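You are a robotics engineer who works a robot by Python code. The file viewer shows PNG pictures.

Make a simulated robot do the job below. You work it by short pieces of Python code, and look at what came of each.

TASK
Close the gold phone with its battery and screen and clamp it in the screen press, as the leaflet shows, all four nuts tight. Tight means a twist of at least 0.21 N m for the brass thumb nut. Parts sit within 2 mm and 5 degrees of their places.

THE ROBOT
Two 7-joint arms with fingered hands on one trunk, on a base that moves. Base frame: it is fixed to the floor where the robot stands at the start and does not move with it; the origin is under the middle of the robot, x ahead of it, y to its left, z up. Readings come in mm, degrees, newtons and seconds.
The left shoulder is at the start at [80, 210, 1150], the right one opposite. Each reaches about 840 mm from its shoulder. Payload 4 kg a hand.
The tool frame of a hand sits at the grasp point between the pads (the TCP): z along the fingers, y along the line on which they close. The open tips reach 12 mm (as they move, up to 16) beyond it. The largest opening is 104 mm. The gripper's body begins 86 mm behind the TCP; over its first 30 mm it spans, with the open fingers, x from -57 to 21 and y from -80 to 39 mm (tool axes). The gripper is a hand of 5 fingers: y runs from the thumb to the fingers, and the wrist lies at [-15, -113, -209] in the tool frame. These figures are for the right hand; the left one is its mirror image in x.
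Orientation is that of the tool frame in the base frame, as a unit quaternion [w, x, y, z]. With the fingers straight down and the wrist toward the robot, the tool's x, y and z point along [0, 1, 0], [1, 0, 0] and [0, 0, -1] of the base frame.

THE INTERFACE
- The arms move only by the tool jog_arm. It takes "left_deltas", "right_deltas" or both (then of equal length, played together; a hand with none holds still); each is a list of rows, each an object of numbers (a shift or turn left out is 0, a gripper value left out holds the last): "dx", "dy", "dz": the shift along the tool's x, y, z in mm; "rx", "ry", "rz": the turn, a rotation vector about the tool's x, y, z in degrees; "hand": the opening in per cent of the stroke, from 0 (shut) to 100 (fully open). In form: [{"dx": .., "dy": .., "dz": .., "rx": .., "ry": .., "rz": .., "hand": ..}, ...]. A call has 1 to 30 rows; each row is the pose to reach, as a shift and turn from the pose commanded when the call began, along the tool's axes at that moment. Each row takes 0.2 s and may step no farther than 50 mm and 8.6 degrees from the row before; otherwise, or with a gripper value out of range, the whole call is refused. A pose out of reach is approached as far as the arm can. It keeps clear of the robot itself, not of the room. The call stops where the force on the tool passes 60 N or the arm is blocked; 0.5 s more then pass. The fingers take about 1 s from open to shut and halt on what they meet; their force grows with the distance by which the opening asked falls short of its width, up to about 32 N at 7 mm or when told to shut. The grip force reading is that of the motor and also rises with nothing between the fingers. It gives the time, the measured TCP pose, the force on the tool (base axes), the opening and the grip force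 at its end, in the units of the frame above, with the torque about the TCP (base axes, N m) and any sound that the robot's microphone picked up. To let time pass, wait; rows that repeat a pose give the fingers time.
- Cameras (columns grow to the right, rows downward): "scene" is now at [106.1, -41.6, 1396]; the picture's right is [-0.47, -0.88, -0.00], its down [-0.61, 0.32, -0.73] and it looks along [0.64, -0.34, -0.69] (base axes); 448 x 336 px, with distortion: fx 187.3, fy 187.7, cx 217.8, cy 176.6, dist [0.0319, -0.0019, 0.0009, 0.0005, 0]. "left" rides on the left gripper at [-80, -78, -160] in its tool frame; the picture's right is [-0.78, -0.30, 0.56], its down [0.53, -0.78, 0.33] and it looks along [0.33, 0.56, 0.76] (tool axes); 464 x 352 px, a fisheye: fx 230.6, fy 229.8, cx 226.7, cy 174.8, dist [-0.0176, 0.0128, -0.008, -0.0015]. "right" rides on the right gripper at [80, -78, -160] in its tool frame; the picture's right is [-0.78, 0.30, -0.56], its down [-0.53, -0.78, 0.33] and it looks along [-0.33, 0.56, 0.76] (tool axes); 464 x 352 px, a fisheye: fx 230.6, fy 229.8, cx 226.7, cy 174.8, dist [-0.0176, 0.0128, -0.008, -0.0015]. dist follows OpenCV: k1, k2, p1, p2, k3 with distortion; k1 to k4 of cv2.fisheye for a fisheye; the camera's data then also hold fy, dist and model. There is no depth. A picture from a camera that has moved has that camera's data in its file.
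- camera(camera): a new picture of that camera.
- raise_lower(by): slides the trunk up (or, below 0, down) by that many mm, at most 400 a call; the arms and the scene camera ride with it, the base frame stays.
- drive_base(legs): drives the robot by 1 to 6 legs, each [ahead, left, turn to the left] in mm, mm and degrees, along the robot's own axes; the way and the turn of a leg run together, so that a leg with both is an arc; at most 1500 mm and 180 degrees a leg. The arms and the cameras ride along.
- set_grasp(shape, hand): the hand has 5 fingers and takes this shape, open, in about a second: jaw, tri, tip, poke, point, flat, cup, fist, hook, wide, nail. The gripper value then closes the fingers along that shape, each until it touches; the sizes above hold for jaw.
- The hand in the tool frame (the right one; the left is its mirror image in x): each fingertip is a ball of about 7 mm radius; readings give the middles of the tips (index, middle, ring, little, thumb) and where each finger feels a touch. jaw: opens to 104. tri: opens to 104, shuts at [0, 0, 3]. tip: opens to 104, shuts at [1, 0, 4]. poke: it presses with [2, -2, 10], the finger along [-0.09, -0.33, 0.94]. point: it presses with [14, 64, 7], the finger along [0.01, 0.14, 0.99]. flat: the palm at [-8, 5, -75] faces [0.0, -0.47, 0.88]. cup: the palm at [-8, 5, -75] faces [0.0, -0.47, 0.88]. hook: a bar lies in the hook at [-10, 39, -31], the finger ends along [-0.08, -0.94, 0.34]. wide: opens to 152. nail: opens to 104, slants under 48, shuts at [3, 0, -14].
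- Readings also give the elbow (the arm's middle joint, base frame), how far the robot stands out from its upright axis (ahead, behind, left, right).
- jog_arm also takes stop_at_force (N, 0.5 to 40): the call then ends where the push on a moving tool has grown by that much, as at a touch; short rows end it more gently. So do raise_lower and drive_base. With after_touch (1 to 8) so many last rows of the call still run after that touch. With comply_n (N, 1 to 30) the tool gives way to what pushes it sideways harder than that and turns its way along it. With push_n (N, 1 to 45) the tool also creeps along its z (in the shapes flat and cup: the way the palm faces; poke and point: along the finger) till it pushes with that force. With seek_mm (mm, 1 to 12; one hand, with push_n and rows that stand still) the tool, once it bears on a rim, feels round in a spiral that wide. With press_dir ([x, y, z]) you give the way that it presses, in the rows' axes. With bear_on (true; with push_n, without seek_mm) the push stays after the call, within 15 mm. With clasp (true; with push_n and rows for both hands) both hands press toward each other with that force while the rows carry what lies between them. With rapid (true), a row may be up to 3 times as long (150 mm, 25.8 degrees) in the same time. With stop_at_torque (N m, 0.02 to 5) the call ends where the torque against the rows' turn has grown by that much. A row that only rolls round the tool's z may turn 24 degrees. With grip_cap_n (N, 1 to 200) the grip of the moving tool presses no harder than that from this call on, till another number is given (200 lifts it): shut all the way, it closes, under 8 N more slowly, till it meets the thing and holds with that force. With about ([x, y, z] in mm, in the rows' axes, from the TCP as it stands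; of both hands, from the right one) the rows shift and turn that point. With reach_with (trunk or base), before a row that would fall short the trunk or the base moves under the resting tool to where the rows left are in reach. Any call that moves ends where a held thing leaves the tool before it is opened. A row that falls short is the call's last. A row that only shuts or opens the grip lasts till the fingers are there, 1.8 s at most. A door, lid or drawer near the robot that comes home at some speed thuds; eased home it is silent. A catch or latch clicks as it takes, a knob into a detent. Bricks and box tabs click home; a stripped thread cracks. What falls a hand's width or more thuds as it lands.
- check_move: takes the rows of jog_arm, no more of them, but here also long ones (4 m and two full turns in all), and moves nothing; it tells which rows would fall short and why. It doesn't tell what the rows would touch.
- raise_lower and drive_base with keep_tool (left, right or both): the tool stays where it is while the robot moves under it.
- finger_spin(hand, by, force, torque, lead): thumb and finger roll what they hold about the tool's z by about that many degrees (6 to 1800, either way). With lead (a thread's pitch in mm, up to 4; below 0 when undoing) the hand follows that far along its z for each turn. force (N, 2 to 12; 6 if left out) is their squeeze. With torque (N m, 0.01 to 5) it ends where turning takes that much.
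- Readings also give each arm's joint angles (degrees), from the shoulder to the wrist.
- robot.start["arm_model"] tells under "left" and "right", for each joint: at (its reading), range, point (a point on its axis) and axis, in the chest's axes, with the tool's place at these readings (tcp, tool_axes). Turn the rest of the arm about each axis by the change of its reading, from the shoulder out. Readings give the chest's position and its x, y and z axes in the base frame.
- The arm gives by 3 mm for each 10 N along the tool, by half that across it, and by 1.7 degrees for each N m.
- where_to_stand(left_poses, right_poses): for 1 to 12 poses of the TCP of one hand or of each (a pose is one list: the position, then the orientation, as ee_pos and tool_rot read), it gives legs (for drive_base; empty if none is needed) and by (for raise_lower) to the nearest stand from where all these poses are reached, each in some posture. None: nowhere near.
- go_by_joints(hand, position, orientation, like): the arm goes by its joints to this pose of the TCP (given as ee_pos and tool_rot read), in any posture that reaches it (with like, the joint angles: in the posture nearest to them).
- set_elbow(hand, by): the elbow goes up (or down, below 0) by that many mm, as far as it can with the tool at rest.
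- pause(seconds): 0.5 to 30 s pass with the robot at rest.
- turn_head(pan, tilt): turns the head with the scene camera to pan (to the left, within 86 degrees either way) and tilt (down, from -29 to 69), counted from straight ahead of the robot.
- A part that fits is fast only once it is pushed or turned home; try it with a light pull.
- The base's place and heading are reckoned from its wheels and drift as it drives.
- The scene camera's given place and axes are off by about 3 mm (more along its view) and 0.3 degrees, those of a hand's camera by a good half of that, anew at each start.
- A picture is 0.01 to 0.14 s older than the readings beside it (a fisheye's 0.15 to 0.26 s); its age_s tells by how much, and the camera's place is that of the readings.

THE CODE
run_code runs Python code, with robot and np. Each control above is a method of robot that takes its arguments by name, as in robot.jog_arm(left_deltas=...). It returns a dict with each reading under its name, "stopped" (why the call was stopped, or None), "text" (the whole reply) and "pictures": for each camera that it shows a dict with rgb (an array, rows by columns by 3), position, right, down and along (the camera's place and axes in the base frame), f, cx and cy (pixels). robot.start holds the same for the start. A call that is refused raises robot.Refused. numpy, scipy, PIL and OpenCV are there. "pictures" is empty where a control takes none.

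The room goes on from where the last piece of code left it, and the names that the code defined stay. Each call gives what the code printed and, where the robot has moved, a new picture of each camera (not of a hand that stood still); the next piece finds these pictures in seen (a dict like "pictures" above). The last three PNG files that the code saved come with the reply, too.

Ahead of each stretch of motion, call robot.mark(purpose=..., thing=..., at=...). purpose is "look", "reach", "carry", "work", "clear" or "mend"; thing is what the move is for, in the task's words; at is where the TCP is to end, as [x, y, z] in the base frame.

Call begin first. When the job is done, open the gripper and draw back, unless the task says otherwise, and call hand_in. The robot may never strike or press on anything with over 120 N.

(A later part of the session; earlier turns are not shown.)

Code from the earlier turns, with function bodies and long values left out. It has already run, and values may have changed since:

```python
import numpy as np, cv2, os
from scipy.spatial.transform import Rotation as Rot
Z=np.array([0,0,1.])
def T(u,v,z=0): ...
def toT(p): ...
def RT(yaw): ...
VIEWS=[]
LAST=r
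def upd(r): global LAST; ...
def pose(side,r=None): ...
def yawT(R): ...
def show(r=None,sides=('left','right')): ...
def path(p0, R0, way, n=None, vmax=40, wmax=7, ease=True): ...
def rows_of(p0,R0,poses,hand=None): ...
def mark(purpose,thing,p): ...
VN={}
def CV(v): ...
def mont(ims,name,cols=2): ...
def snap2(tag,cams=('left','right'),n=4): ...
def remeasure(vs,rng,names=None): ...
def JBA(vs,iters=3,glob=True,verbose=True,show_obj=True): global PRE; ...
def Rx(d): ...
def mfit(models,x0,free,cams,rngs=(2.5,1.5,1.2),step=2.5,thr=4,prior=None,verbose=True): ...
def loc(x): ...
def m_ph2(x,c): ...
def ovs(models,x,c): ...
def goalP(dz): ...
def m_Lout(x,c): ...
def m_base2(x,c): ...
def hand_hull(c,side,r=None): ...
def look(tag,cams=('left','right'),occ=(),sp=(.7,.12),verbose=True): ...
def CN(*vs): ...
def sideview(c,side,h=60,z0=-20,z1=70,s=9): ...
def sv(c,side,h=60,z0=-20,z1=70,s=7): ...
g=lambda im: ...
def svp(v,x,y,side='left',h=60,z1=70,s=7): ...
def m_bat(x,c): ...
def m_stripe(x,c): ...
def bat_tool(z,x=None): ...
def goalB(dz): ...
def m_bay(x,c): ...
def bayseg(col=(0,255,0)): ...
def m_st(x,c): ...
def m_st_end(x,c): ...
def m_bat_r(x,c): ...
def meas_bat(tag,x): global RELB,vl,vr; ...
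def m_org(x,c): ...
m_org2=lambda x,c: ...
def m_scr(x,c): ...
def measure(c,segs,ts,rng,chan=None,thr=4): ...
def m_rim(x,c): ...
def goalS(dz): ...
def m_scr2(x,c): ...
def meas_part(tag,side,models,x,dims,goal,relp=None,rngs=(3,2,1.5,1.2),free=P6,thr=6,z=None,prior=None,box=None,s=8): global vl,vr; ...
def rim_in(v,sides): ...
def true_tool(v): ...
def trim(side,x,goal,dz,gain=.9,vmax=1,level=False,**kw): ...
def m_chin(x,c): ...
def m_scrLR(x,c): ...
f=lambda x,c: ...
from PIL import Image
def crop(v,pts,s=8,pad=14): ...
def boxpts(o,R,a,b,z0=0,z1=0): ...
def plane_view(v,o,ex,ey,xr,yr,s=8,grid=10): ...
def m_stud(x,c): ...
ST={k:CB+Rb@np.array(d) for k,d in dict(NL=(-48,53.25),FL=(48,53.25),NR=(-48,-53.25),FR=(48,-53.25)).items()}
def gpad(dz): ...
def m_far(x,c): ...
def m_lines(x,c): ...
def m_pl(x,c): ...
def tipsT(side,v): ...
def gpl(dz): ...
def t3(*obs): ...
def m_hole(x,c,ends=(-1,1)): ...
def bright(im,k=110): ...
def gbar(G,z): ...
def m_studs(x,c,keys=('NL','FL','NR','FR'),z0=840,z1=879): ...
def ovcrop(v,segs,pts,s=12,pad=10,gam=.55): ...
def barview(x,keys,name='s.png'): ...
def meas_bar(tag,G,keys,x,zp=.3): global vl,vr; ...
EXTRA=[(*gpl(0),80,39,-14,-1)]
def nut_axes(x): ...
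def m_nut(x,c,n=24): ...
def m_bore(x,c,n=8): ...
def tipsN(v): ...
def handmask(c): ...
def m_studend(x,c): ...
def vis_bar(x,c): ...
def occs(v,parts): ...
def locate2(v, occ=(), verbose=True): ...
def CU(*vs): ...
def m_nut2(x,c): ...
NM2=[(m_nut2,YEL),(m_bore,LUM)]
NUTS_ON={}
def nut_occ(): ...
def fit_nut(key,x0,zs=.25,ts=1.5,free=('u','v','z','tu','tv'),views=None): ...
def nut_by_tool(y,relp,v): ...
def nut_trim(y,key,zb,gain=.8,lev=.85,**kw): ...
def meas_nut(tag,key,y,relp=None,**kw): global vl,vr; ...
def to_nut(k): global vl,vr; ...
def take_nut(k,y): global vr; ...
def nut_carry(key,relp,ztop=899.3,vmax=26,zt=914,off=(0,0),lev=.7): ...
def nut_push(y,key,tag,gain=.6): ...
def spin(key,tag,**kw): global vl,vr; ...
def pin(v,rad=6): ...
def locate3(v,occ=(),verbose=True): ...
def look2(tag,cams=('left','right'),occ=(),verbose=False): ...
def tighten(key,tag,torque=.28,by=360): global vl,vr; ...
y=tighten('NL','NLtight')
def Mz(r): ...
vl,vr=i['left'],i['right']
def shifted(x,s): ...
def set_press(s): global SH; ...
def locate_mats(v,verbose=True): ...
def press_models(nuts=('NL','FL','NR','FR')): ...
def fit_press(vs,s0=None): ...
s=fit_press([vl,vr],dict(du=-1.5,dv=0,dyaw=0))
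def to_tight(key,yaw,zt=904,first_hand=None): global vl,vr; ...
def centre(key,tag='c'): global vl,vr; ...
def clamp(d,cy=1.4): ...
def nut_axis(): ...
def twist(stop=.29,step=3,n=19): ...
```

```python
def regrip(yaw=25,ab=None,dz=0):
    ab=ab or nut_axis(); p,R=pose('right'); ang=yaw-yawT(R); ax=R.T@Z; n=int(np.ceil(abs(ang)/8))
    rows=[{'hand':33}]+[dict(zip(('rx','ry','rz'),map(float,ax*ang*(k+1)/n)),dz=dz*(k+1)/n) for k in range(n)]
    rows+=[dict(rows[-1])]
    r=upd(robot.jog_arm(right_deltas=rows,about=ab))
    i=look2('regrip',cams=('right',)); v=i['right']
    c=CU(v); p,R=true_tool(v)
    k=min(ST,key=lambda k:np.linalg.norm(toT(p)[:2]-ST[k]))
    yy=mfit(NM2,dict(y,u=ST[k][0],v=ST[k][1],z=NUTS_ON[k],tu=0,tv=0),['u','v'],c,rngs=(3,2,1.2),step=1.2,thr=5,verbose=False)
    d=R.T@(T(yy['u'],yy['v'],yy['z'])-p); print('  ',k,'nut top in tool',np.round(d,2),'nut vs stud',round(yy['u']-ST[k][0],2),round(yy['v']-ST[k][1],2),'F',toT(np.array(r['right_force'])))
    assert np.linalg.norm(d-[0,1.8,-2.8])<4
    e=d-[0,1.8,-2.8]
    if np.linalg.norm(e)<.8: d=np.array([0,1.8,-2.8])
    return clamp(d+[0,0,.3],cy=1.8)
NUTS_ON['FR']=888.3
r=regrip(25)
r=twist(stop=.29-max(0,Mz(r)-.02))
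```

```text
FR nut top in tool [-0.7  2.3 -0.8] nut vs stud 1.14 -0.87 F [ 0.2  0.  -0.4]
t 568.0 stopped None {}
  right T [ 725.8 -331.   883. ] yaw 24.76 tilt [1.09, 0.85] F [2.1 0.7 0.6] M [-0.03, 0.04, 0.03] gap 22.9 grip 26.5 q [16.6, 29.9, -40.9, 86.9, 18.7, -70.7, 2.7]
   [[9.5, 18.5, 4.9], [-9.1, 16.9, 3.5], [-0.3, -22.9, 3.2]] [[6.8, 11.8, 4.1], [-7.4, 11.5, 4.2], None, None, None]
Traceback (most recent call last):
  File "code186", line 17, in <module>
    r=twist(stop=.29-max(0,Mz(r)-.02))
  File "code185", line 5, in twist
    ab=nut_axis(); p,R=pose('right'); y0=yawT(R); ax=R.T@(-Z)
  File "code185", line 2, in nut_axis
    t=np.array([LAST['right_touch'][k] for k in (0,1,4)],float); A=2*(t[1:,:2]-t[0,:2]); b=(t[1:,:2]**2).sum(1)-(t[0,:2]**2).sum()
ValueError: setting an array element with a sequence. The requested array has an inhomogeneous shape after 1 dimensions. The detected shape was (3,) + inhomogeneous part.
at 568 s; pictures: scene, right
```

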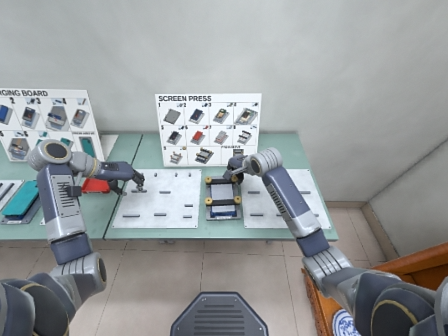

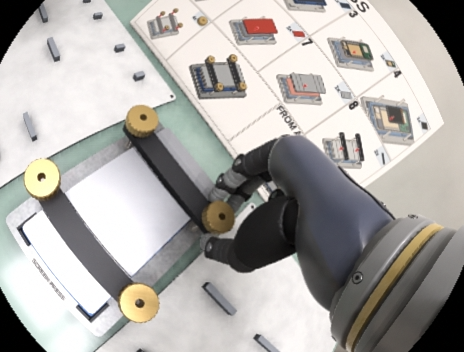

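```python
i=look2('chk',verbose=True); vl,vr=i['left'],i['right']
s=fit_press([vl,vr]); set_press(s)
for v in (vl,vr): pin(v,3); locate3(v,nut_occ())
yy=fit_nut('FR',dict(y,u=ST['FR'][0],v=ST['FR'][1],z=888.3,tu=0,tv=0),zs=.3,free=('u','v','z')); print(tipsT('right',vr))
```

```text
208 left chk dT [0.01, -1.8, -0.56] [0.04, 0.04, 0.13] sd [0.3, 0.4, 0.35] 192 0.1
     {'matA': 136, 'Lout': 13, 'base': 24, 'barF': 11, 'barN': 8} {'aNL': ([0.4, 0.3], 27), 'aNR': ([0.0, 0.5], 32), 'aFR': ([-0.2, -0.6], 12), 'aFL': ([0.3, -0.6], 24), 'bFL': ([0.5, 1.9], 8), 'nutFL': ([0.1, 0.0], 13), 'nutNR': ([-0.3, -0.3], 11), 'nutNL': ([-0.0, 0.1], 18)}
209 right chk dT [0.88, -0.23, 2.91] [-0.09, 0.05, 0.02] sd [0.27, 0.3, 0.19] 119 0.14
     {'matA': 25, 'base': 21, 'plate': 22, 'barF': 51} {'aFR': ([0.5, -0.3], 40), 'nutFR': ([-0.1, 0.0], 12), 'nutFL': ([-1.3, -0.2], 21), 'nutNR': ([0.5, -0.3], 14), 'nutNL': ([0.6, -1.9], 29)}
208 left chk dT [0.01, -1.61, -0.65] [-0.0, 0.05, 0.13] sd [0.33, 0.45, 0.38] 136 0.08
209 right chk dT [0.81, 0.02, 0.85] [0.06, -0.08, -0.08] sd [0.92, 0.67, 0.94] 25 0.06
{'du': -2.05, 'dv': 0.22, 'dyaw': 0.71}
208 left chk dT [-0.17, -1.93, -0.58] [0.07, -0.01, 0.08] sd [0.31, 0.4, 0.35] 193 0.11
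     {'matA': 136, 'Lout': 13, 'base': 24, 'barF': 12, 'barN': 8} {'aNL': ([0.3, 0.4], 27), 'aNR': ([0.2, 0.5], 32), 'aFR': ([-0.1, -0.7], 12), 'aFL': ([0.2, -0.7], 24), 'bFL': ([0.7, 1.8], 8), 'nutFL': ([-0.1, 0.2], 13), 'nutNR': ([-0.6, -0.1], 11), 'nutNL': ([-0.3, 0.2], 18)}
209 right chk dT [1.04, -0.12, 0.88] [0.09, -0.04, -0.1] sd [0.26, 0.3, 0.15] 151 0.07
     {'matA': 25, 'Lout': 16, 'base': 36, 'plate': 22, 'barF': 52} {'aFR': ([0.2, 0.0], 40), 'nutFR': ([-0.9, -0.9], 12), 'nutFL': ([-1.0, -0.1], 21), 'nutNR': ([0.6, -1.9], 12), 'nutNL': ([-1.5, -1.3], 21)}
{'u': 726.02, 'v': -330.21, 'z': 887.43, 'tu': 0.0, 'tv': 0.0} [(40, 0.27), (9, 0.8), (45, 0.16), (16, 0.18)]
  start {'u': 725.21, 'v': -329.75, 'z': 888.3} bottom [726.02, -330.21, 872.83] err top 0.81 -0.46 err bottom [0.81, -0.46] touch [[6.8, 11.8, 4.1], [-7.4, 11.5, 4.2], None, None, None]
(array([ 725.7, -330.4,  884.2]), [array([ 738.6, -313.9,  879.8]), array([ 745. , -331.5,  881. ]), array([ 705.1, -340.2,  880.5])], [[6.8, 11.8, 4.1], [-7.4, 11.5, 4.2], None, None, None])
at 568 s; pictures: s.png
```

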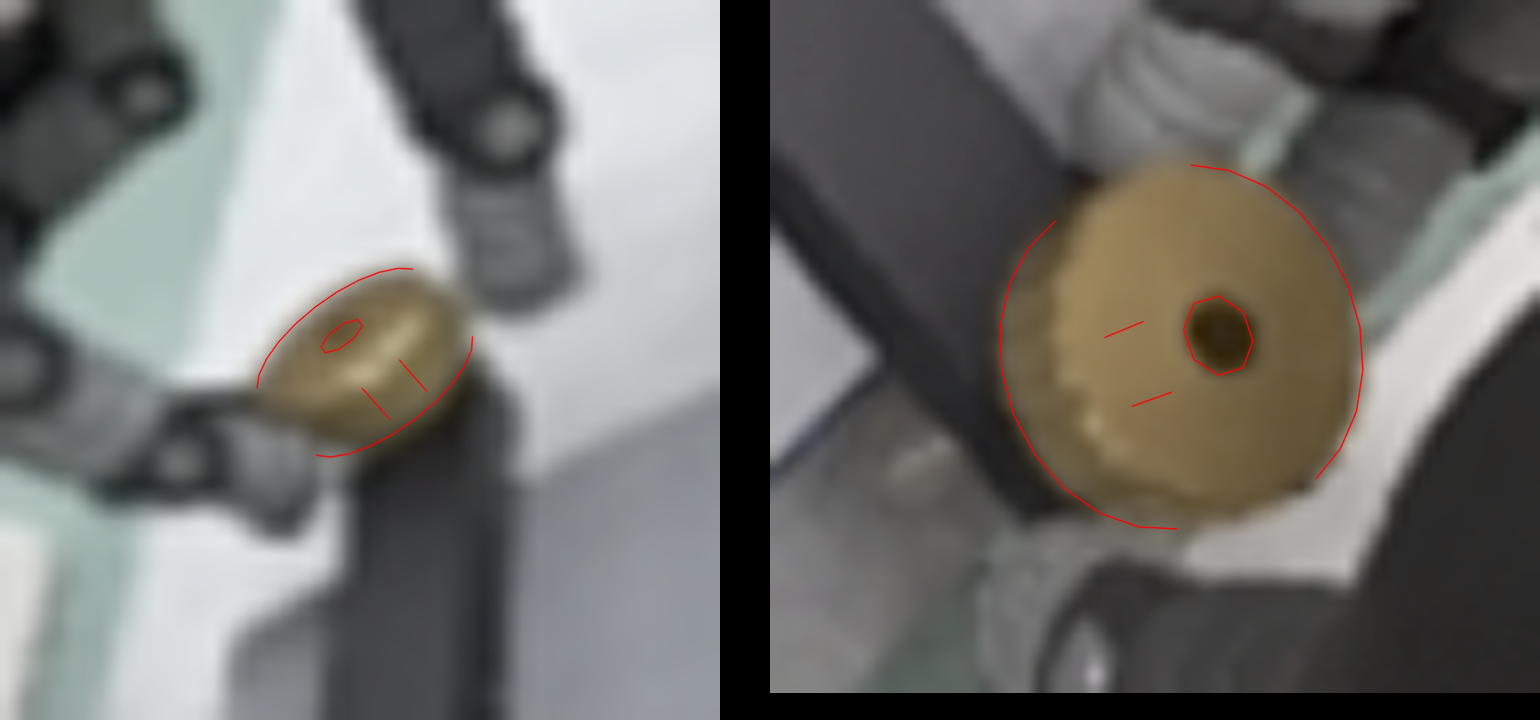

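```python
r=upd(robot.jog_arm(right_deltas=[{'dz':-2,'dy':-.8},{'dz':-2,'dy':-.8,'hand':0},{'dz':-2,'dy':-.8,'hand':0}],grip_cap_n=30)); show(r,('right',)); print('  ',[r['right_fingertips'][k] for k in (0,1,4)],r.get('right_touch'))
```

```text
t 568.9 stopped None {}
  right T [ 725.2 -331.5  883.5] yaw 24.60 tilt [0.99, 0.9] F [ 2.8 -2.5 -2.1] M [0.0, -0.03, -0.05] gap 17.7 grip 30.6 q [16.8, 29.6, -40.9, 87.2, 18.6, -71.0, 2.6]
   [[11.1, 16.5, 3.9], [-9.5, 14.9, 2.6], [0.0, -16.7, 1.7]] [[9.1, 14.1, 3.7], [-5.6, 12.1, 3.5], None, None, [0.4, -12.3, 1.3]]
at 569 s; pictures: scene, right
```

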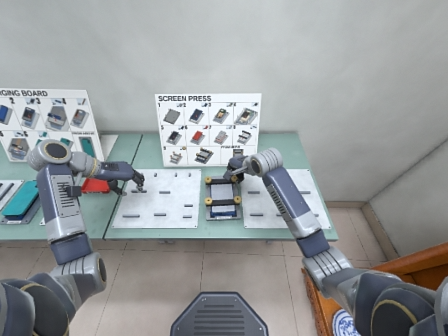

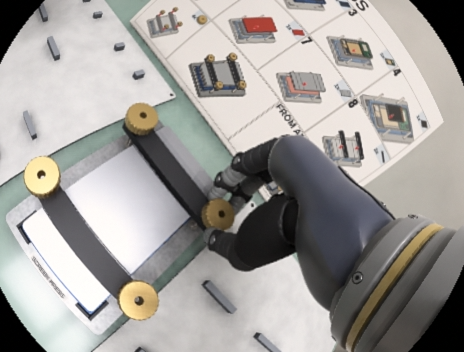

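```python
def nut_axis():
    try:
        t=np.array([LAST['right_touch'][k] for k in (0,1,4)],float); A=2*(t[1:,:2]-t[0,:2]); b=(t[1:,:2]**2).sum(1)-(t[0,:2]**2).sum()
        c=np.linalg.solve(A,b); return [float(np.clip(c[0],-1,1))*.5,float(.5*c[1]+.5*1.7),3.]
    except Exception: return [0,1.7,3.]
r=twist(stop=.31)
```

```text
t 573.3 stopped None {}
  right T [ 723.6 -332.6  883.6] yaw -32.04 tilt [1.27, -0.67] F [-2.3 -5.1 -2.2] M [-0.01, -0.02, 0.1] gap 16.4 grip 29.9 q [-4.2, 34.5, -37.1, 79.3, -16.0, -93.9, 67.9]
  about [0.5 1.5 3. ] turned 56.6 [[7.7, 17.1, 3.7], [-8.7, 13.2, 3.3], [0.7, -16.7, 1.5]] [[6.8, 13.8, 4.4], [-8.1, 9.7, 3.4], None, None, [1.4, -12.6, 2.0]]
["right joints allow a turn about the tool's z of: [90.0, -180.0]"]
at 573 s; pictures: scene, right
```

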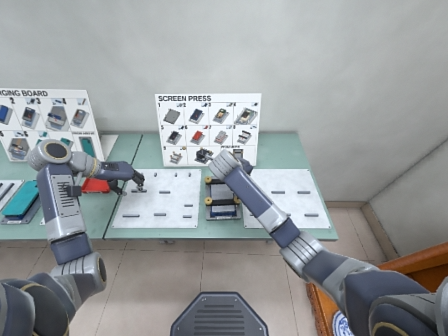

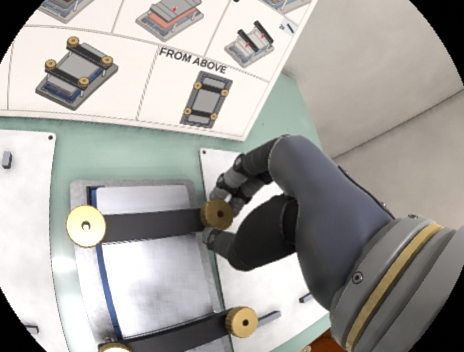

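```python
def regrip(yaw=25,dz=0):
    ab=nut_axis(); p,R=pose('right'); ang=yaw-yawT(R); ax=R.T@Z; n=int(np.ceil(abs(ang)/8))
    e=np.array([ab[0],ab[1]-1.7,0])*.5
    rows=[{'hand':32}]+[dict(zip(('rx','ry','rz'),map(float,ax*ang*(k+1)/n)),dz=dz*(k+1)/n) for k in range(n)]
    rows+=[dict(rows[-1],hand=26),dict(rows[-1],hand=0),dict(rows[-1],hand=0)]
    r=upd(robot.jog_arm(right_deltas=rows,about=ab,grip_cap_n=30)); show(r,('right',)); print('  ',[r['right_fingertips'][k] for k in (0,1,4)],r.get('right_touch'))
    assert all(r['right_touch'][k] is not None for k in (0,1,4))
    return r
r=regrip(25,dz=-1.2)
r=twist(stop=.28-float(np.clip(Mz(r),-.03,.05))*.6)
```

```text
t 578.5 stopped None {}
  right T [ 725.1 -332.8  887.7] yaw 24.60 tilt [1.55, 0.73] F [ 0.2 -2.4  0.6] M [-0.02, -0.02, 0.01] gap 19.2 grip 22.5 q [15.9, 29.2, -39.5, 87.7, 17.9, -71.1, 2.1]
   [[8.8, 16.4, 4.0], [-9.1, 14.6, 2.7], [-1.2, -16.8, 2.0]] [[7.8, 14.1, 3.8], [-6.9, 12.1, 2.6], None, None, [0.1, -11.1, 2.1]]
t 582.6 stopped None {}
  right T [ 723.2 -330.9  886.2] yaw -32.04 tilt [1.31, -0.92] F [-3.  -3.9  1. ] M [0.02, -0.02, 0.14] gap 18.4 grip 30.1 q [-5.1, 34.5, -35.9, 79.3, -16.7, -94.2, 67.2]
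  about [0.5 1.9 3. ] turned 56.6 [[7.3, 18.6, 4.2], [-10.7, 14.8, 1.7], [1.0, -17.4, 2.3]] [[6.4, 14.2, 4.7], [-6.7, 10.6, 3.1], None, None, [2.5, -12.8, 1.8]]
["right joints allow a turn about the tool's z of: [90.0, -180.0]"]
at 583 s; pictures: scene
```

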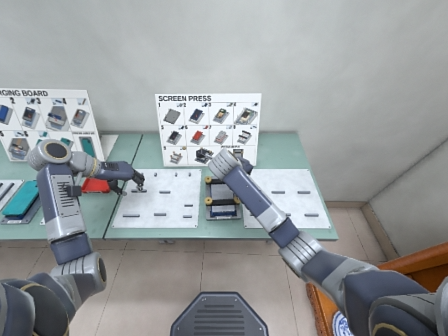

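```python
i=snap2('chk2',('left','right')); vl,vr=i['left'],i['right']
for k,v in i.items():
    VIEWS[v]['sp']=(1.,.12); c=CV(v); h=hand_hull(c,'left' if k=='right' else 'right'); VIEWS[v]['xh']=[h] if h is not None else []; VN[v]=np.zeros(6)
VN[vl]=VN[vl-2]*0
pin(vl,4); JBA([vl],glob=False,verbose=False)
s=fit_press([vl,vr])
ms=press_models()
mont([ovcrop(v,sum([m(s,CV(v)) for m,ch in ms],[]),boxpts(*gpl(0),100,70,-30,25),9,gam=.7) for v in (vl,vr)],'s.png')
ims=[np.array(Image.fromarray(np.asarray(CV(v)['rgb'])[10:105,195:315]).resize((960,760),Image.BICUBIC)) for v in (201,vl)]
Image.fromarray(np.concatenate(ims,1)).save('s2.png')
```

```text
210 left chk2 dT [0.28, 0.08, 0.06] [-0.0, 0.06, 0.09] sd [0.32, 0.39, 0.34] 141 0.08
211 right chk2 dT [1.51, -0.0, -0.02] [-0.01, -0.12, 0.07] sd [0.64, 0.99, 0.51] 19 0.05
{'du': -2.31, 'dv': -0.32, 'dyaw': 0.67}
at 584 s; pictures: s.png, s2.png
```

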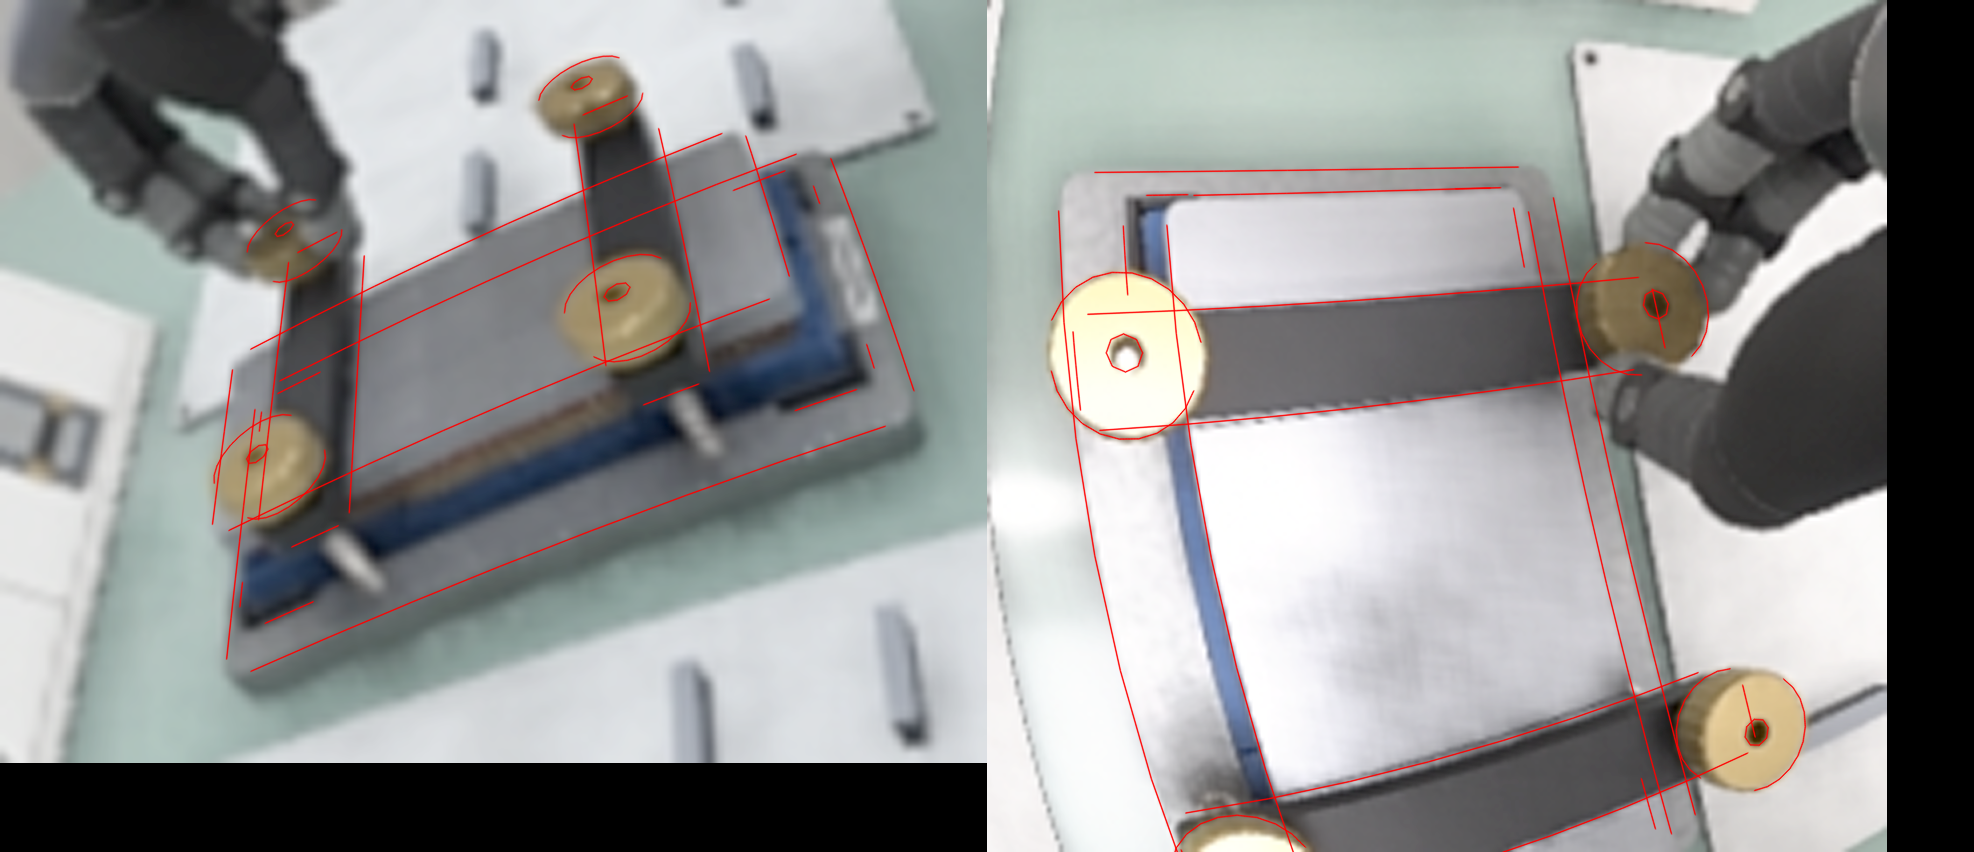

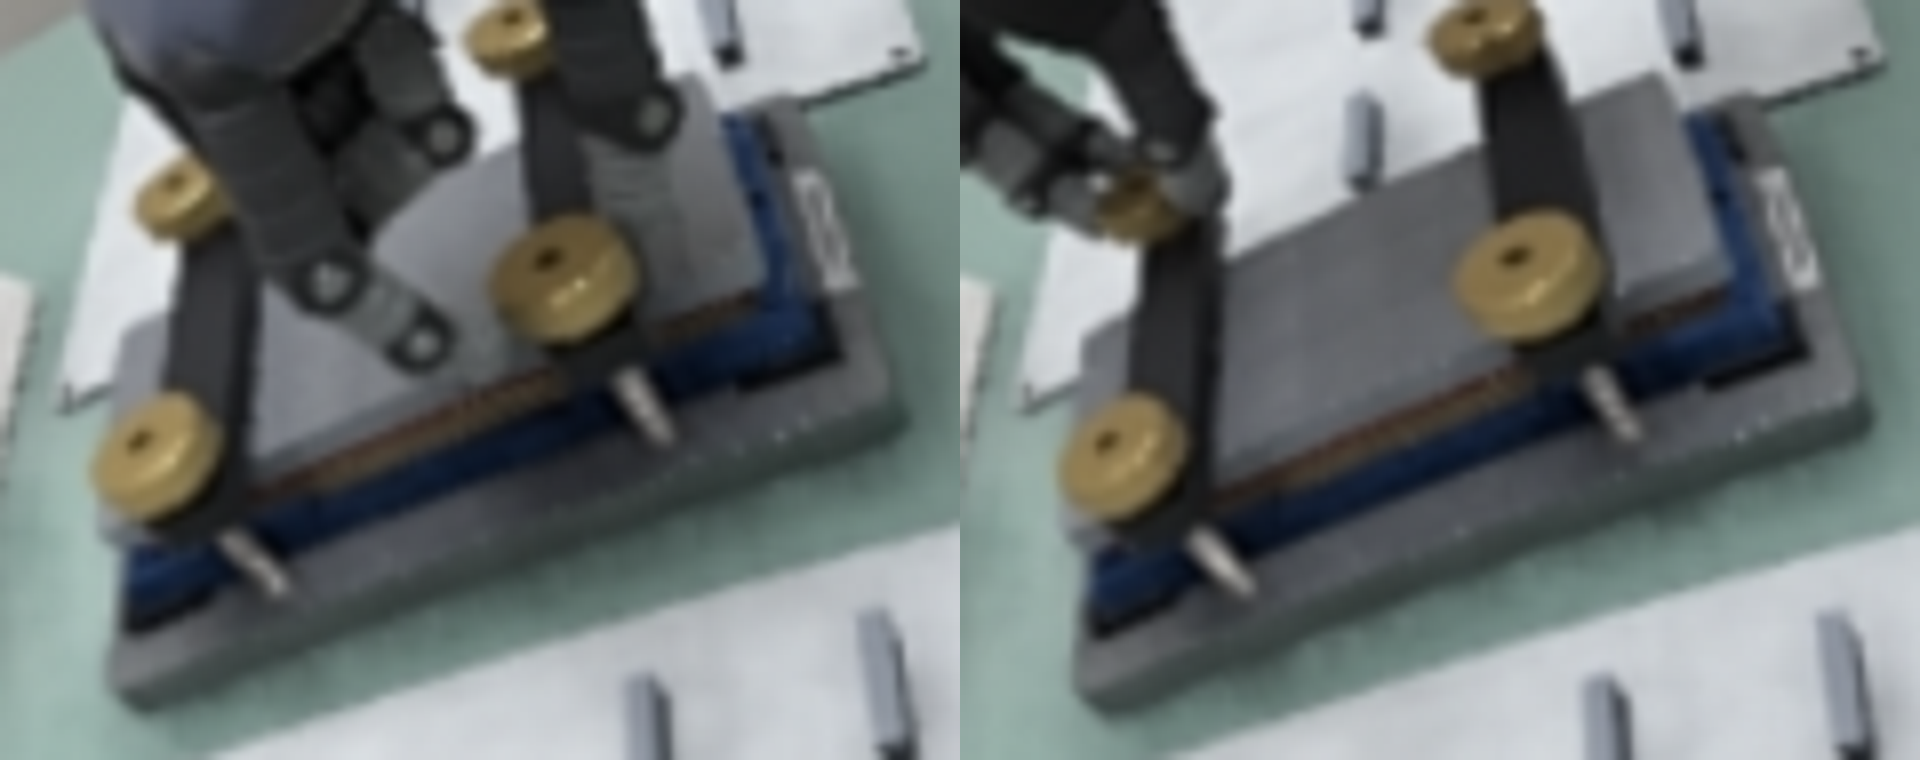

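```python
def ztool():
    return toT(pose('right')[0])[2]
def stroke(target=.30,step=5,n=15,yaw=25,zg=885.2):
    dz=float(np.clip((ztool()-zg)*.7,-1.2,1.2))
    r=regrip(yaw,dz=dz)
    return twist(stop=target-float(np.clip(Mz(r),-.03,.05))*.6,step=step,n=n)
r=stroke()
if r['stopped'] is None and np.linalg.norm(r['right_force'])<8: r=stroke()
```

```text
t 589.1 stopped None {}
  right T [ 723.5 -332.4  887.2] yaw 24.76 tilt [1.09, 0.85] F [-2.2 -2.2 -0.4] M [-0.05, 0.07, -0.08] gap 21.8 grip 30.1 q [14.8, 29.1, -38.0, 87.4, 17.8, -71.5, 1.6]
   [[8.6, 17.9, 3.0], [-9.6, 17.0, 1.6], [1.0, -17.4, 2.3]] [[8.5, 14.9, 3.0], [-5.9, 14.0, 2.6], None, None, [0.2, -11.4, 2.4]]
t 592.5 stopped None {}
  right T [ 724.3 -327.5  885.3] yaw -49.72 tilt [1.2, -0.96] F [-3.4 -2.3  0.7] M [-0.02, -0.01, 0.18] gap 20.4 grip 30.0 q [-12.9, 39.6, -30.8, 69.9, -20.0, -102.5, 83.3]
  about [0.5 2.1 3. ] turned 74.5 [[8.9, 16.0, 3.0], [-7.8, 16.7, 2.9], [0.6, -16.0, 2.1]] [[7.4, 13.2, 3.0], [-6.3, 13.8, 2.9], None, None, [0.2, -12.3, 2.5]]
["right joints allow a turn about the tool's z of: [70.0, -200.0]"]
t 598.0 stopped None {}
  right T [ 723.2 -329.8  885.4] yaw 24.51 tilt [1.41, 0.94] F [-2.  -0.6 -0.5] M [-0.02, 0.06, -0.03] gap 21.6 grip 30.6 q [14.5, 28.5, -37.8, 87.6, 17.1, -71.0, 1.7]
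   [[7.8, 17.9, 3.0], [-7.9, 18.5, 3.1], [0.7, -16.8, 1.6]] [[6.0, 12.7, 3.3], [-6.4, 13.6, 3.6], None, None, [-0.5, -12.0, 2.9]]
t 601.3 stopped stopped in row 10 (right hand): the torque grew by the amount asked; the commanded pose is now the measured one {}
  right T [ 724.6 -329.3  886.3] yaw -17.32 tilt [1.35, -0.5] F [-3.1 -1.6  0.5] M [0.02, 0.0, 0.38] gap 19.6 grip 29.4 q [-1.4, 30.5, -34.9, 84.2, -13.4, -85.7, 51.7]
  about [-0.5  1.5  3. ] turned 41.8 [[10.1, 17.1, 3.3], [-8.7, 17.2, 3.8], [-2.1, -16.2, 2.6]] [[7.2, 13.4, 3.0], [-7.2, 13.9, 2.6], None, None, [-1.5, -12.6, 1.9]]
["right joints allow a turn about the tool's z of: [110.0, -160.0]", 'stopped in row 10 (right hand): the torque grew by the amount asked; the commanded pose is now the measured one']
at 601 s; pictures: scene, right
```

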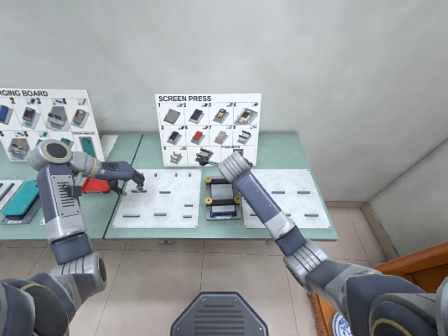

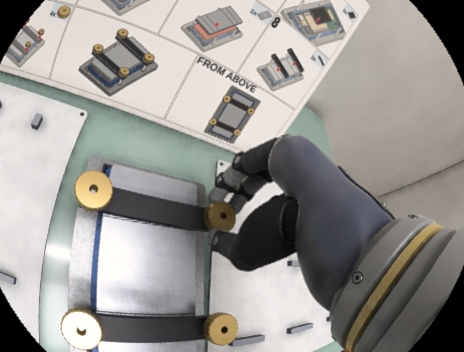

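```python
set_press(dict(du=-1.7,dv=0,dyaw=.7))
for k in NUTS_ON: NUTS_ON[k]=888.0
def release():
    mark('clear','brass thumb nut',pose('right')[0]+Z*18)
    r=upd(robot.jog_arm(right_deltas=[{'hand':34}])); return r
def to_tight(key,yaw,zt=903):
    p,R=pose('right'); Rg=RT(yaw)@Rx(-.9); g=T(*ST[key],0)-Rg[:,1]*1.6; g[2]=0
    a=g-p; a[2]=0; L=np.linalg.norm(a); a/=L
    mid=Rot.from_matrix(R.T@Rg).as_rotvec(); Ri=lambda f:R@Rot.from_rotvec(mid*f).as_matrix()
    w=[(p*[1,1,0]+Z*(zt-2),R),(p*[1,1,0]+a*18+Z*(zt+2),Ri(.12)),(g-a*10+Z*(zt+2),Ri(.95)),(g+Z*(zt-1),Rg)]
    ps=path(p,R,w,None,20,7.5,True)+[(g+Z*z,Rg) for z in (897,892,888,885.8,885.4,885.4,885.4)]
    rows=rows_of(p,R,ps,None)
    for k,row in enumerate(rows): row['hand']=38
    mark('reach','brass thumb nut',g+Z*885.4)
    r=upd(robot.jog_arm(right_deltas=rows)); show(r,('right',))
    return centre(key)
def centre(key):
    # nut in the tool frame, from the hand's own camera and the nut's known size
    global vl,vr
    i=snap2(key+'c',('left','right')); vl,vr=i['left'],i['right']
    for k,v in i.items():
        VIEWS[v]['sp']=(1.,.12); c=CV(v); h=hand_hull(c,'left' if k=='right' else 'right'); VIEWS[v]['xh']=[h] if h is not None else []; VN[v]=np.zeros(6)
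    x0=dict(y,u=ST[key][0],v=ST[key][1],z=888.0,tu=0,tv=0)
    yy=mfit(NM2,x0,['u','v'],CU(vr),rngs=(5,3,2,1.2),step=1.2,thr=5)
    p,R=true_tool(vr); d=R.T@(T(yy['u'],yy['v'],yy['z'])-p); print('  nut top in tool',np.round(d,2),'tips',[LAST['right_fingertips'][k] for k in (0,1,4)],LAST.get('right_touch'))
    mont([ovcrop(vl,[],[T(*ST[key],882)],14,pad=25,gam=.8),ovcrop(vr,m_nut2(yy,CV(vr))+m_bore(yy,0),[T(*ST[key],885)],9,pad=40,gam=.8)],'s.png')
    return d
release(); d=to_tight('NR',25)
```

```text
t 606.1 stopped None {}
  right T [ 629.7 -335.9  884.8] yaw 24.92 tilt [1.03, 0.49] F [ 0.3 -0.   0.6] M [-0.03, 0.01, 0.03] gap 36.7 grip 0.1 q [16.7, 10.0, -36.0, 107.6, 8.4, -77.4, -2.9]
{'u': 628.73, 'v': -334.69, 'z': 888.0, 'tu': 0.0, 'tv': 0.0} [(46, 0.16), (16, 0.17)]
  nut top in tool [ 0.6  1.5 -4.5] tips [[9.2, 26.5, 3.9], [-9.4, 27.4, 4.1], [0.6, -28.5, 3.0]] None
at 606 s; pictures: scene, right, s.png
```

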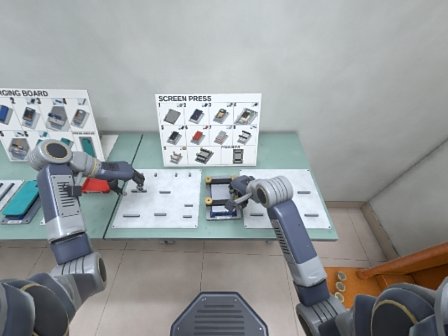

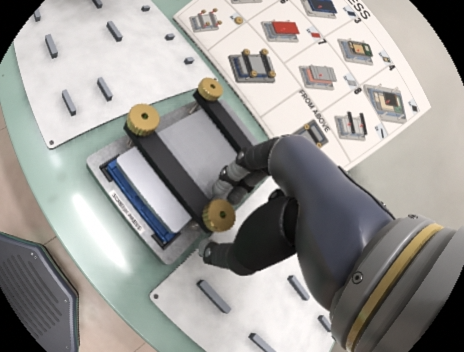

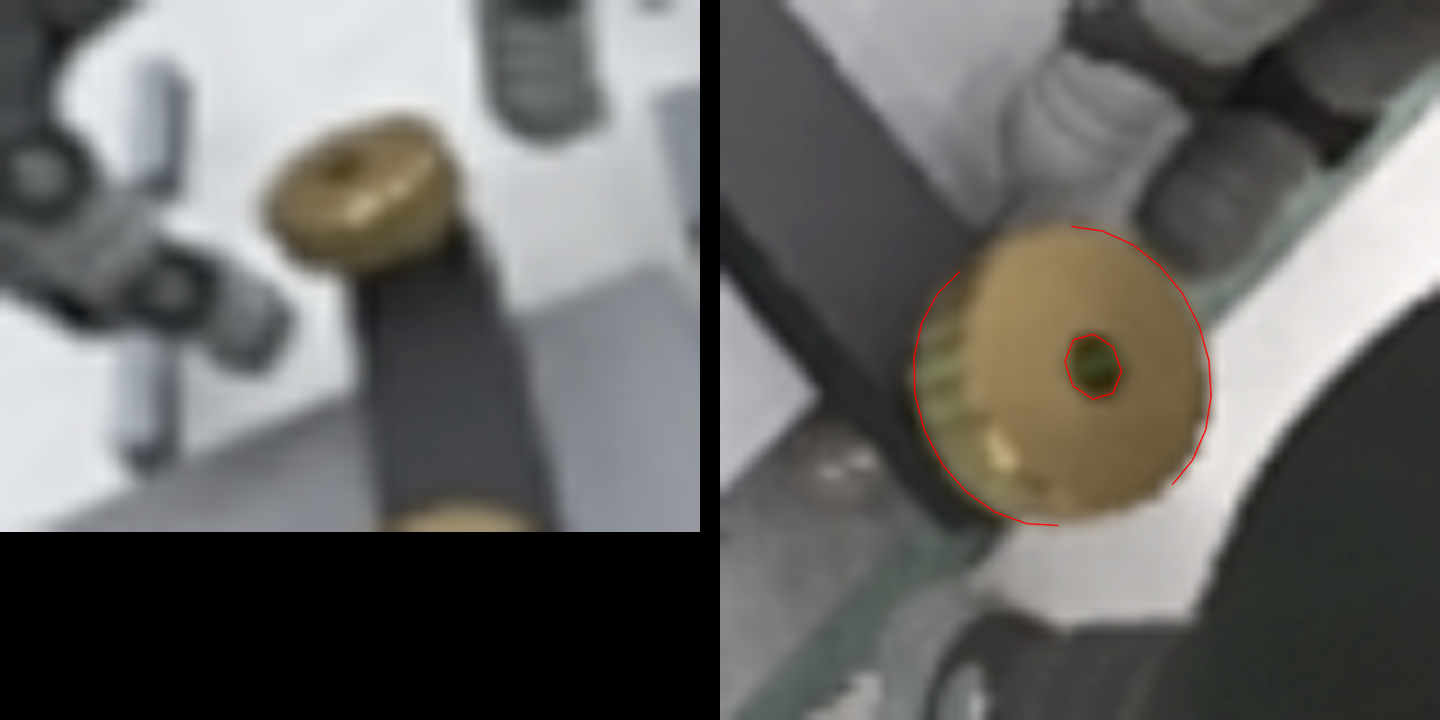

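```python
print(robot.check_move(right_deltas=[{'rz':25},{'rz':50},{'rz':75}])['text'][:200])
def clamp(dx,dy,dz):
    dd=dict(dx=dx,dy=dy,dz=dz)
    r=upd(robot.jog_arm(right_deltas=[{'hand':30,**dd},{'hand':0,**dd},{'hand':0,**dd}],grip_cap_n=30)); show(r,('right',)); print('  ',[r['right_fingertips'][k] for k in (0,1,4)],r.get('right_touch'))
    assert all(r['right_touch'][k] is not None for k in (0,1,4))
    return r
mark('work','brass thumb nut',T(*ST['NR'],885.5))
r=clamp(.2,.2,-1.2)
r=twist(stop=.27-float(np.clip(Mz(r),-.03,.05))*.6,step=4,n=18)
```

```text
every row is in reach
right fingertips at the last pose, as now bent (base frame): [[584.0, -455.0, 881.0], [569.0, -465.0, 881.0], [537.0, -444.0, 939.0], [526.0, -449.0, 946.0], [549.0, -413.0, 882.
t 607.6 stopped None {}
  right T [ 628.2 -336.7  884.5] yaw 24.92 tilt [1.03, 0.49] F [-0.6 -0.4  0.8] M [0.01, -0.01, 0.03] gap 19.7 grip 29.7 q [16.6, 10.1, -36.0, 107.7, 8.4, -77.6, -2.7]
   [[9.2, 17.2, 4.3], [-9.4, 16.9, 2.3], [0.1, -15.8, 2.1]] [[6.7, 13.6, 3.2], [-7.1, 12.5, 3.0], None, None, [-0.4, -11.8, 2.6]]
t 612.0 stopped None {}
  right T [ 628.4 -333.4  885.3] yaw -46.52 tilt [0.87, -0.97] F [2.  2.3 0.6] M [0.01, -0.03, 0.04] gap 17.4 grip 29.8 q [-9.7, 24.7, -36.9, 92.4, -25.6, -110.9, 81.2]
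  about [0.4 1.6 3. ] turned 71.4 [[6.6, 18.2, 4.8], [-10.4, 16.0, 3.7], [-1.1, -16.6, 1.5]] [[4.7, 14.4, 4.5], [-8.0, 13.0, 3.7], None, None, [-0.9, -11.8, 3.5]]
["right joints allow a turn about the tool's z of: [10.0, -270.0]"]
at 612 s; pictures: scene, right
```

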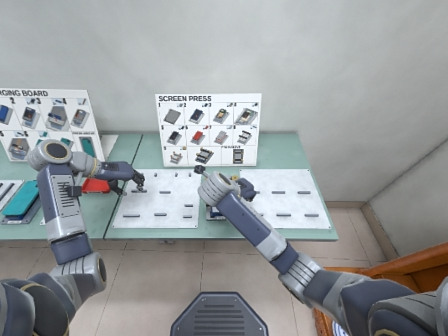

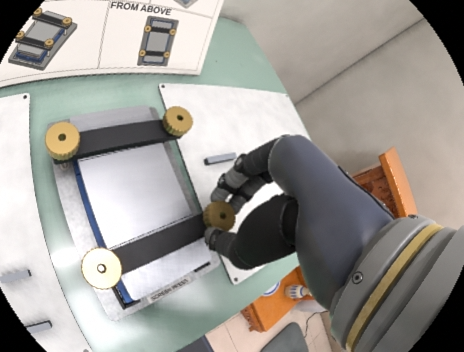

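```python
def run_tight(maxn,yaw=25,span=70):
    r=LAST
    for k in range(maxn):
        slow=Mz(r)>.13
        st=3.5 if slow else 5
        r=stroke(target=.29 if slow else .27,step=st,n=int(span/st),yaw=yaw)
        if r['stopped'] is not None or np.linalg.norm(r['right_force'])>8 or not all(r['right_touch'][j] is not None for j in (0,1,4)): break
    return r
r=run_tight(4)
```

```text
t 617.3 stopped None {}
  right T [ 628.1 -338.   886.8] yaw 24.35 tilt [1.19, 0.28] F [ 1.8 -0.5  1.6] M [-0.02, -0.06, -0.07] gap 20.4 grip 30.1 q [15.8, 9.7, -35.1, 108.2, 7.6, -77.7, -2.4]
   [[9.7, 18.5, 3.7], [-9.1, 18.1, 2.8], [0.8, -16.5, 1.4]] [[7.6, 14.3, 4.2], [-6.7, 12.8, 2.7], None, None, [0.4, -11.3, 2.1]]
t 620.6 stopped None {}
  right T [ 627.7 -334.9  885.5] yaw -45.55 tilt [0.78, -0.76] F [ 2.4 -0.5  2.4] M [-0.04, -0.03, 0.05] gap 19.6 grip 30.2 q [-9.3, 24.2, -37.1, 93.2, -25.7, -110.4, 80.1]
  about [0.5 1.9 3. ] turned 69.9 [[9.7, 18.5, 3.7], [-10.0, 17.2, 3.3], [-0.1, -16.1, 2.4]] [[7.5, 13.9, 3.8], [-7.6, 13.1, 3.3], None, None, [0.1, -11.5, 2.5]]
["right joints allow a turn about the tool's z of: [10.0, -270.0]"]
t 625.0 stopped None {}
  right T [ 626.9 -336.9  885.4] yaw 24.92 tilt [0.83, 0.6] F [ 0.6  0.5 -0.5] M [-0.01, 0.0, -0.03] gap 22.3 grip 30.1 q [15.8, 9.7, -34.9, 108.0, 8.3, -77.8, -3.1]
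   [[9.4, 19.2, 3.1], [-9.0, 18.2, 2.7], [1.4, -15.8, 1.1]] [[7.7, 14.8, 2.5], [-5.6, 15.5, 2.4], None, None, [-0.5, -10.2, 3.1]]
t 628.2 stopped None {}
  right T [ 626.  -334.2  885.4] yaw -44.46 tilt [0.94, -0.8] F [0.9 0.3 1.8] M [0.04, -0.01, 0.03] gap 21.0 grip 29.8 q [-8.6, 23.9, -37.8, 93.4, -25.5, -109.6, 79.6]
  about [0.2 2.5 3. ] turned 69.4 [[9.5, 17.9, 3.2], [-8.2, 18.2, 2.5], [0.5, -15.8, 2.6]] [[7.5, 13.8, 2.9], [-6.1, 14.8, 2.6], None, None, [0.3, -10.9, 2.1]]
["right joints allow a turn about the tool's z of: [10.0, -270.0]"]
t 632.6 stopped None {}
  right T [ 625.9 -334.5  886.1] yaw 24.44 tilt [1.2, 0.79] F [0.4 1.  0.5] M [-0.01, 0.02, -0.01] gap 24.1 grip 20.5 q [16.2, 9.3, -35.5, 108.2, 7.8, -77.2, -2.5]
   [[8.1, 18.9, 3.0], [-8.1, 18.4, 3.2], [1.6, -15.8, 1.6]] [[5.8, 15.0, 3.5], [-7.0, 15.9, 3.7], None, None, [-0.2, -10.6, 1.7]]
t 636.0 stopped None {}
  right T [ 627.7 -332.5  884.8] yaw -45.07 tilt [1.04, -1.01] F [0.2 1.4 1.1] M [0.02, -0.03, 0.06] gap 20.8 grip 30.4 q [-8.7, 24.3, -38.2, 93.0, -25.3, -110.2, 80.4]
  about [-0.5  2.4  3. ] turned 69.5 [[9.4, 18.0, 3.2], [-9.7, 17.1, 3.2], [0.0, -15.2, 0.2]] [[8.1, 14.0, 3.3], [-7.9, 14.4, 3.3], None, None, [-0.1, -9.7, 2.1]]
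["right joints allow a turn about the tool's z of: [10.0, -270.0]"]
t 640.6 stopped None {}
  right T [ 626.5 -335.   884.9] yaw 24.76 tilt [1.3, 0.74] F [-0.5  1.4  0.2] M [-0.04, 0.01, 0.01] gap 22.0 grip 21.2 q [16.9, 9.4, -36.2, 108.1, 8.1, -77.0, -2.7]
   [[8.7, 18.1, 2.2], [-8.6, 19.2, 3.0], [1.4, -15.5, 2.1]] [[6.1, 14.8, 3.0], [-8.7, 15.2, 2.6], None, None, [0.6, -11.5, 1.6]]
t 643.9 stopped None {}
  right T [ 628.6 -332.7  885.4] yaw -45.33 tilt [0.98, -0.91] F [ 0.9  2.3 -0.1] M [0.07, -0.06, 0.11] gap 19.9 grip 29.9 q [-8.2, 24.7, -39.0, 92.8, -24.9, -110.5, 80.9]
  about [-0.5  2.2  3. ] turned 70.1 [[9.0, 17.5, 3.8], [-9.7, 18.1, 2.6], [-1.5, -15.1, 1.0]] [[6.5, 13.9, 3.4], [-6.6, 14.6, 3.1], None, None, [-0.8, -10.7, 1.6]]
["right joints allow a turn about the tool's z of: [10.0, -270.0]"]
at 644 s; pictures: scene
```

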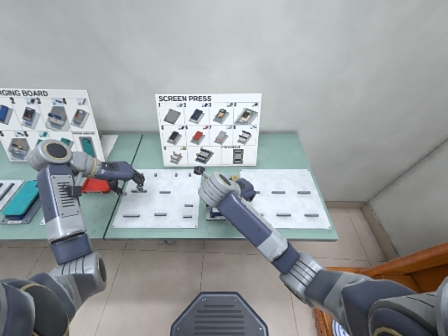

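```python
def snapb(tag):
    global vl,vr
    i=snap2(tag,('left','right')); vl,vr=i['left'],i['right']
    for k,v in i.items():
        VIEWS[v]['sp']=(1.,.12); c=CV(v); h=hand_hull(c,'left' if k=='right' else 'right'); VIEWS[v]['xh']=[h] if h is not None else []; VN[v]=np.zeros(6)
        n_=dict(NUTS_ON); NUTS_ON.clear(); pin(v,4); NUTS_ON.update(n_); JBA([v],glob=False,verbose=False); locate_mats(v)
snapb('chk3')
s=fit_press([vl,vr]); set_press(s)
for v in (vl,vr):
    for rng in (1.5,1.2):
        occs(v,list(EXTRA)+nut_occ()); remeasure([v],rng,['matA','matB','base','Lout']); JBA([v],glob=False,verbose=rng==1.2)
for k in ST:
    yy=mfit(NM2,dict(y,u=ST[k][0],v=ST[k][1],z=887.5,tu=0,tv=0),['u','v','z'],CU(vl,vr),rngs=(2.5,1.5,1.2),step=1.2,thr=5,verbose=False); print(k,round(yy['u']-ST[k][0],2),round(yy['v']-ST[k][1],2),round(yy['z'],2))
ms=press_models()
mont([ovcrop(v,sum([m(s,CV(v)) for m,ch in ms],[]),boxpts(*gpl(0),100,70,-30,25),9,gam=.7) for v in (vl,vr)],'s.png')
ims=[np.array(Image.fromarray(np.asarray(CV(v)['rgb'])[10:105,195:315]).resize((960,760),Image.BICUBIC)) for v in (199,vl)]
Image.fromarray(np.concatenate(ims,1)).save('s2.png')
```

```text
214 left chk3 dT [0.44, -0.66, 0.04] [0.02, -0.0, -0.04] sd [0.31, 0.35, 0.31] 151 0.09
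215 right chk3 dT [1.8, -0.25, -0.24] [0.17, -0.13, -0.03] sd [0.55, 0.42, 0.52] 41 0.14
214 left chk3 dT [0.44, -0.66, 0.04] [0.02, -0.01, -0.04] sd [0.32, 0.35, 0.31] 151 0.09
215 right chk3 dT [1.8, -0.25, -0.24] [0.17, -0.13, -0.03] sd [0.55, 0.42, 0.52] 41 0.13
{'du': -1.97, 'dv': 0.34, 'dyaw': 0.6}
214 left chk3 dT [0.39, -0.64, -0.08] [0.03, -0.02, -0.05] sd [0.3, 0.34, 0.3] 185 0.1
215 right chk3 dT [2.11, -0.03, -0.57] [0.14, -0.13, -0.07] sd [0.44, 0.2, 0.32] 83 0.08
NL -0.78 0.23 888.42
FL 0.12 0.08 888.33
NR -0.12 0.56 888.13
FR 0.82 -0.3 887.09
at 644 s; pictures: s.png, s2.png
```

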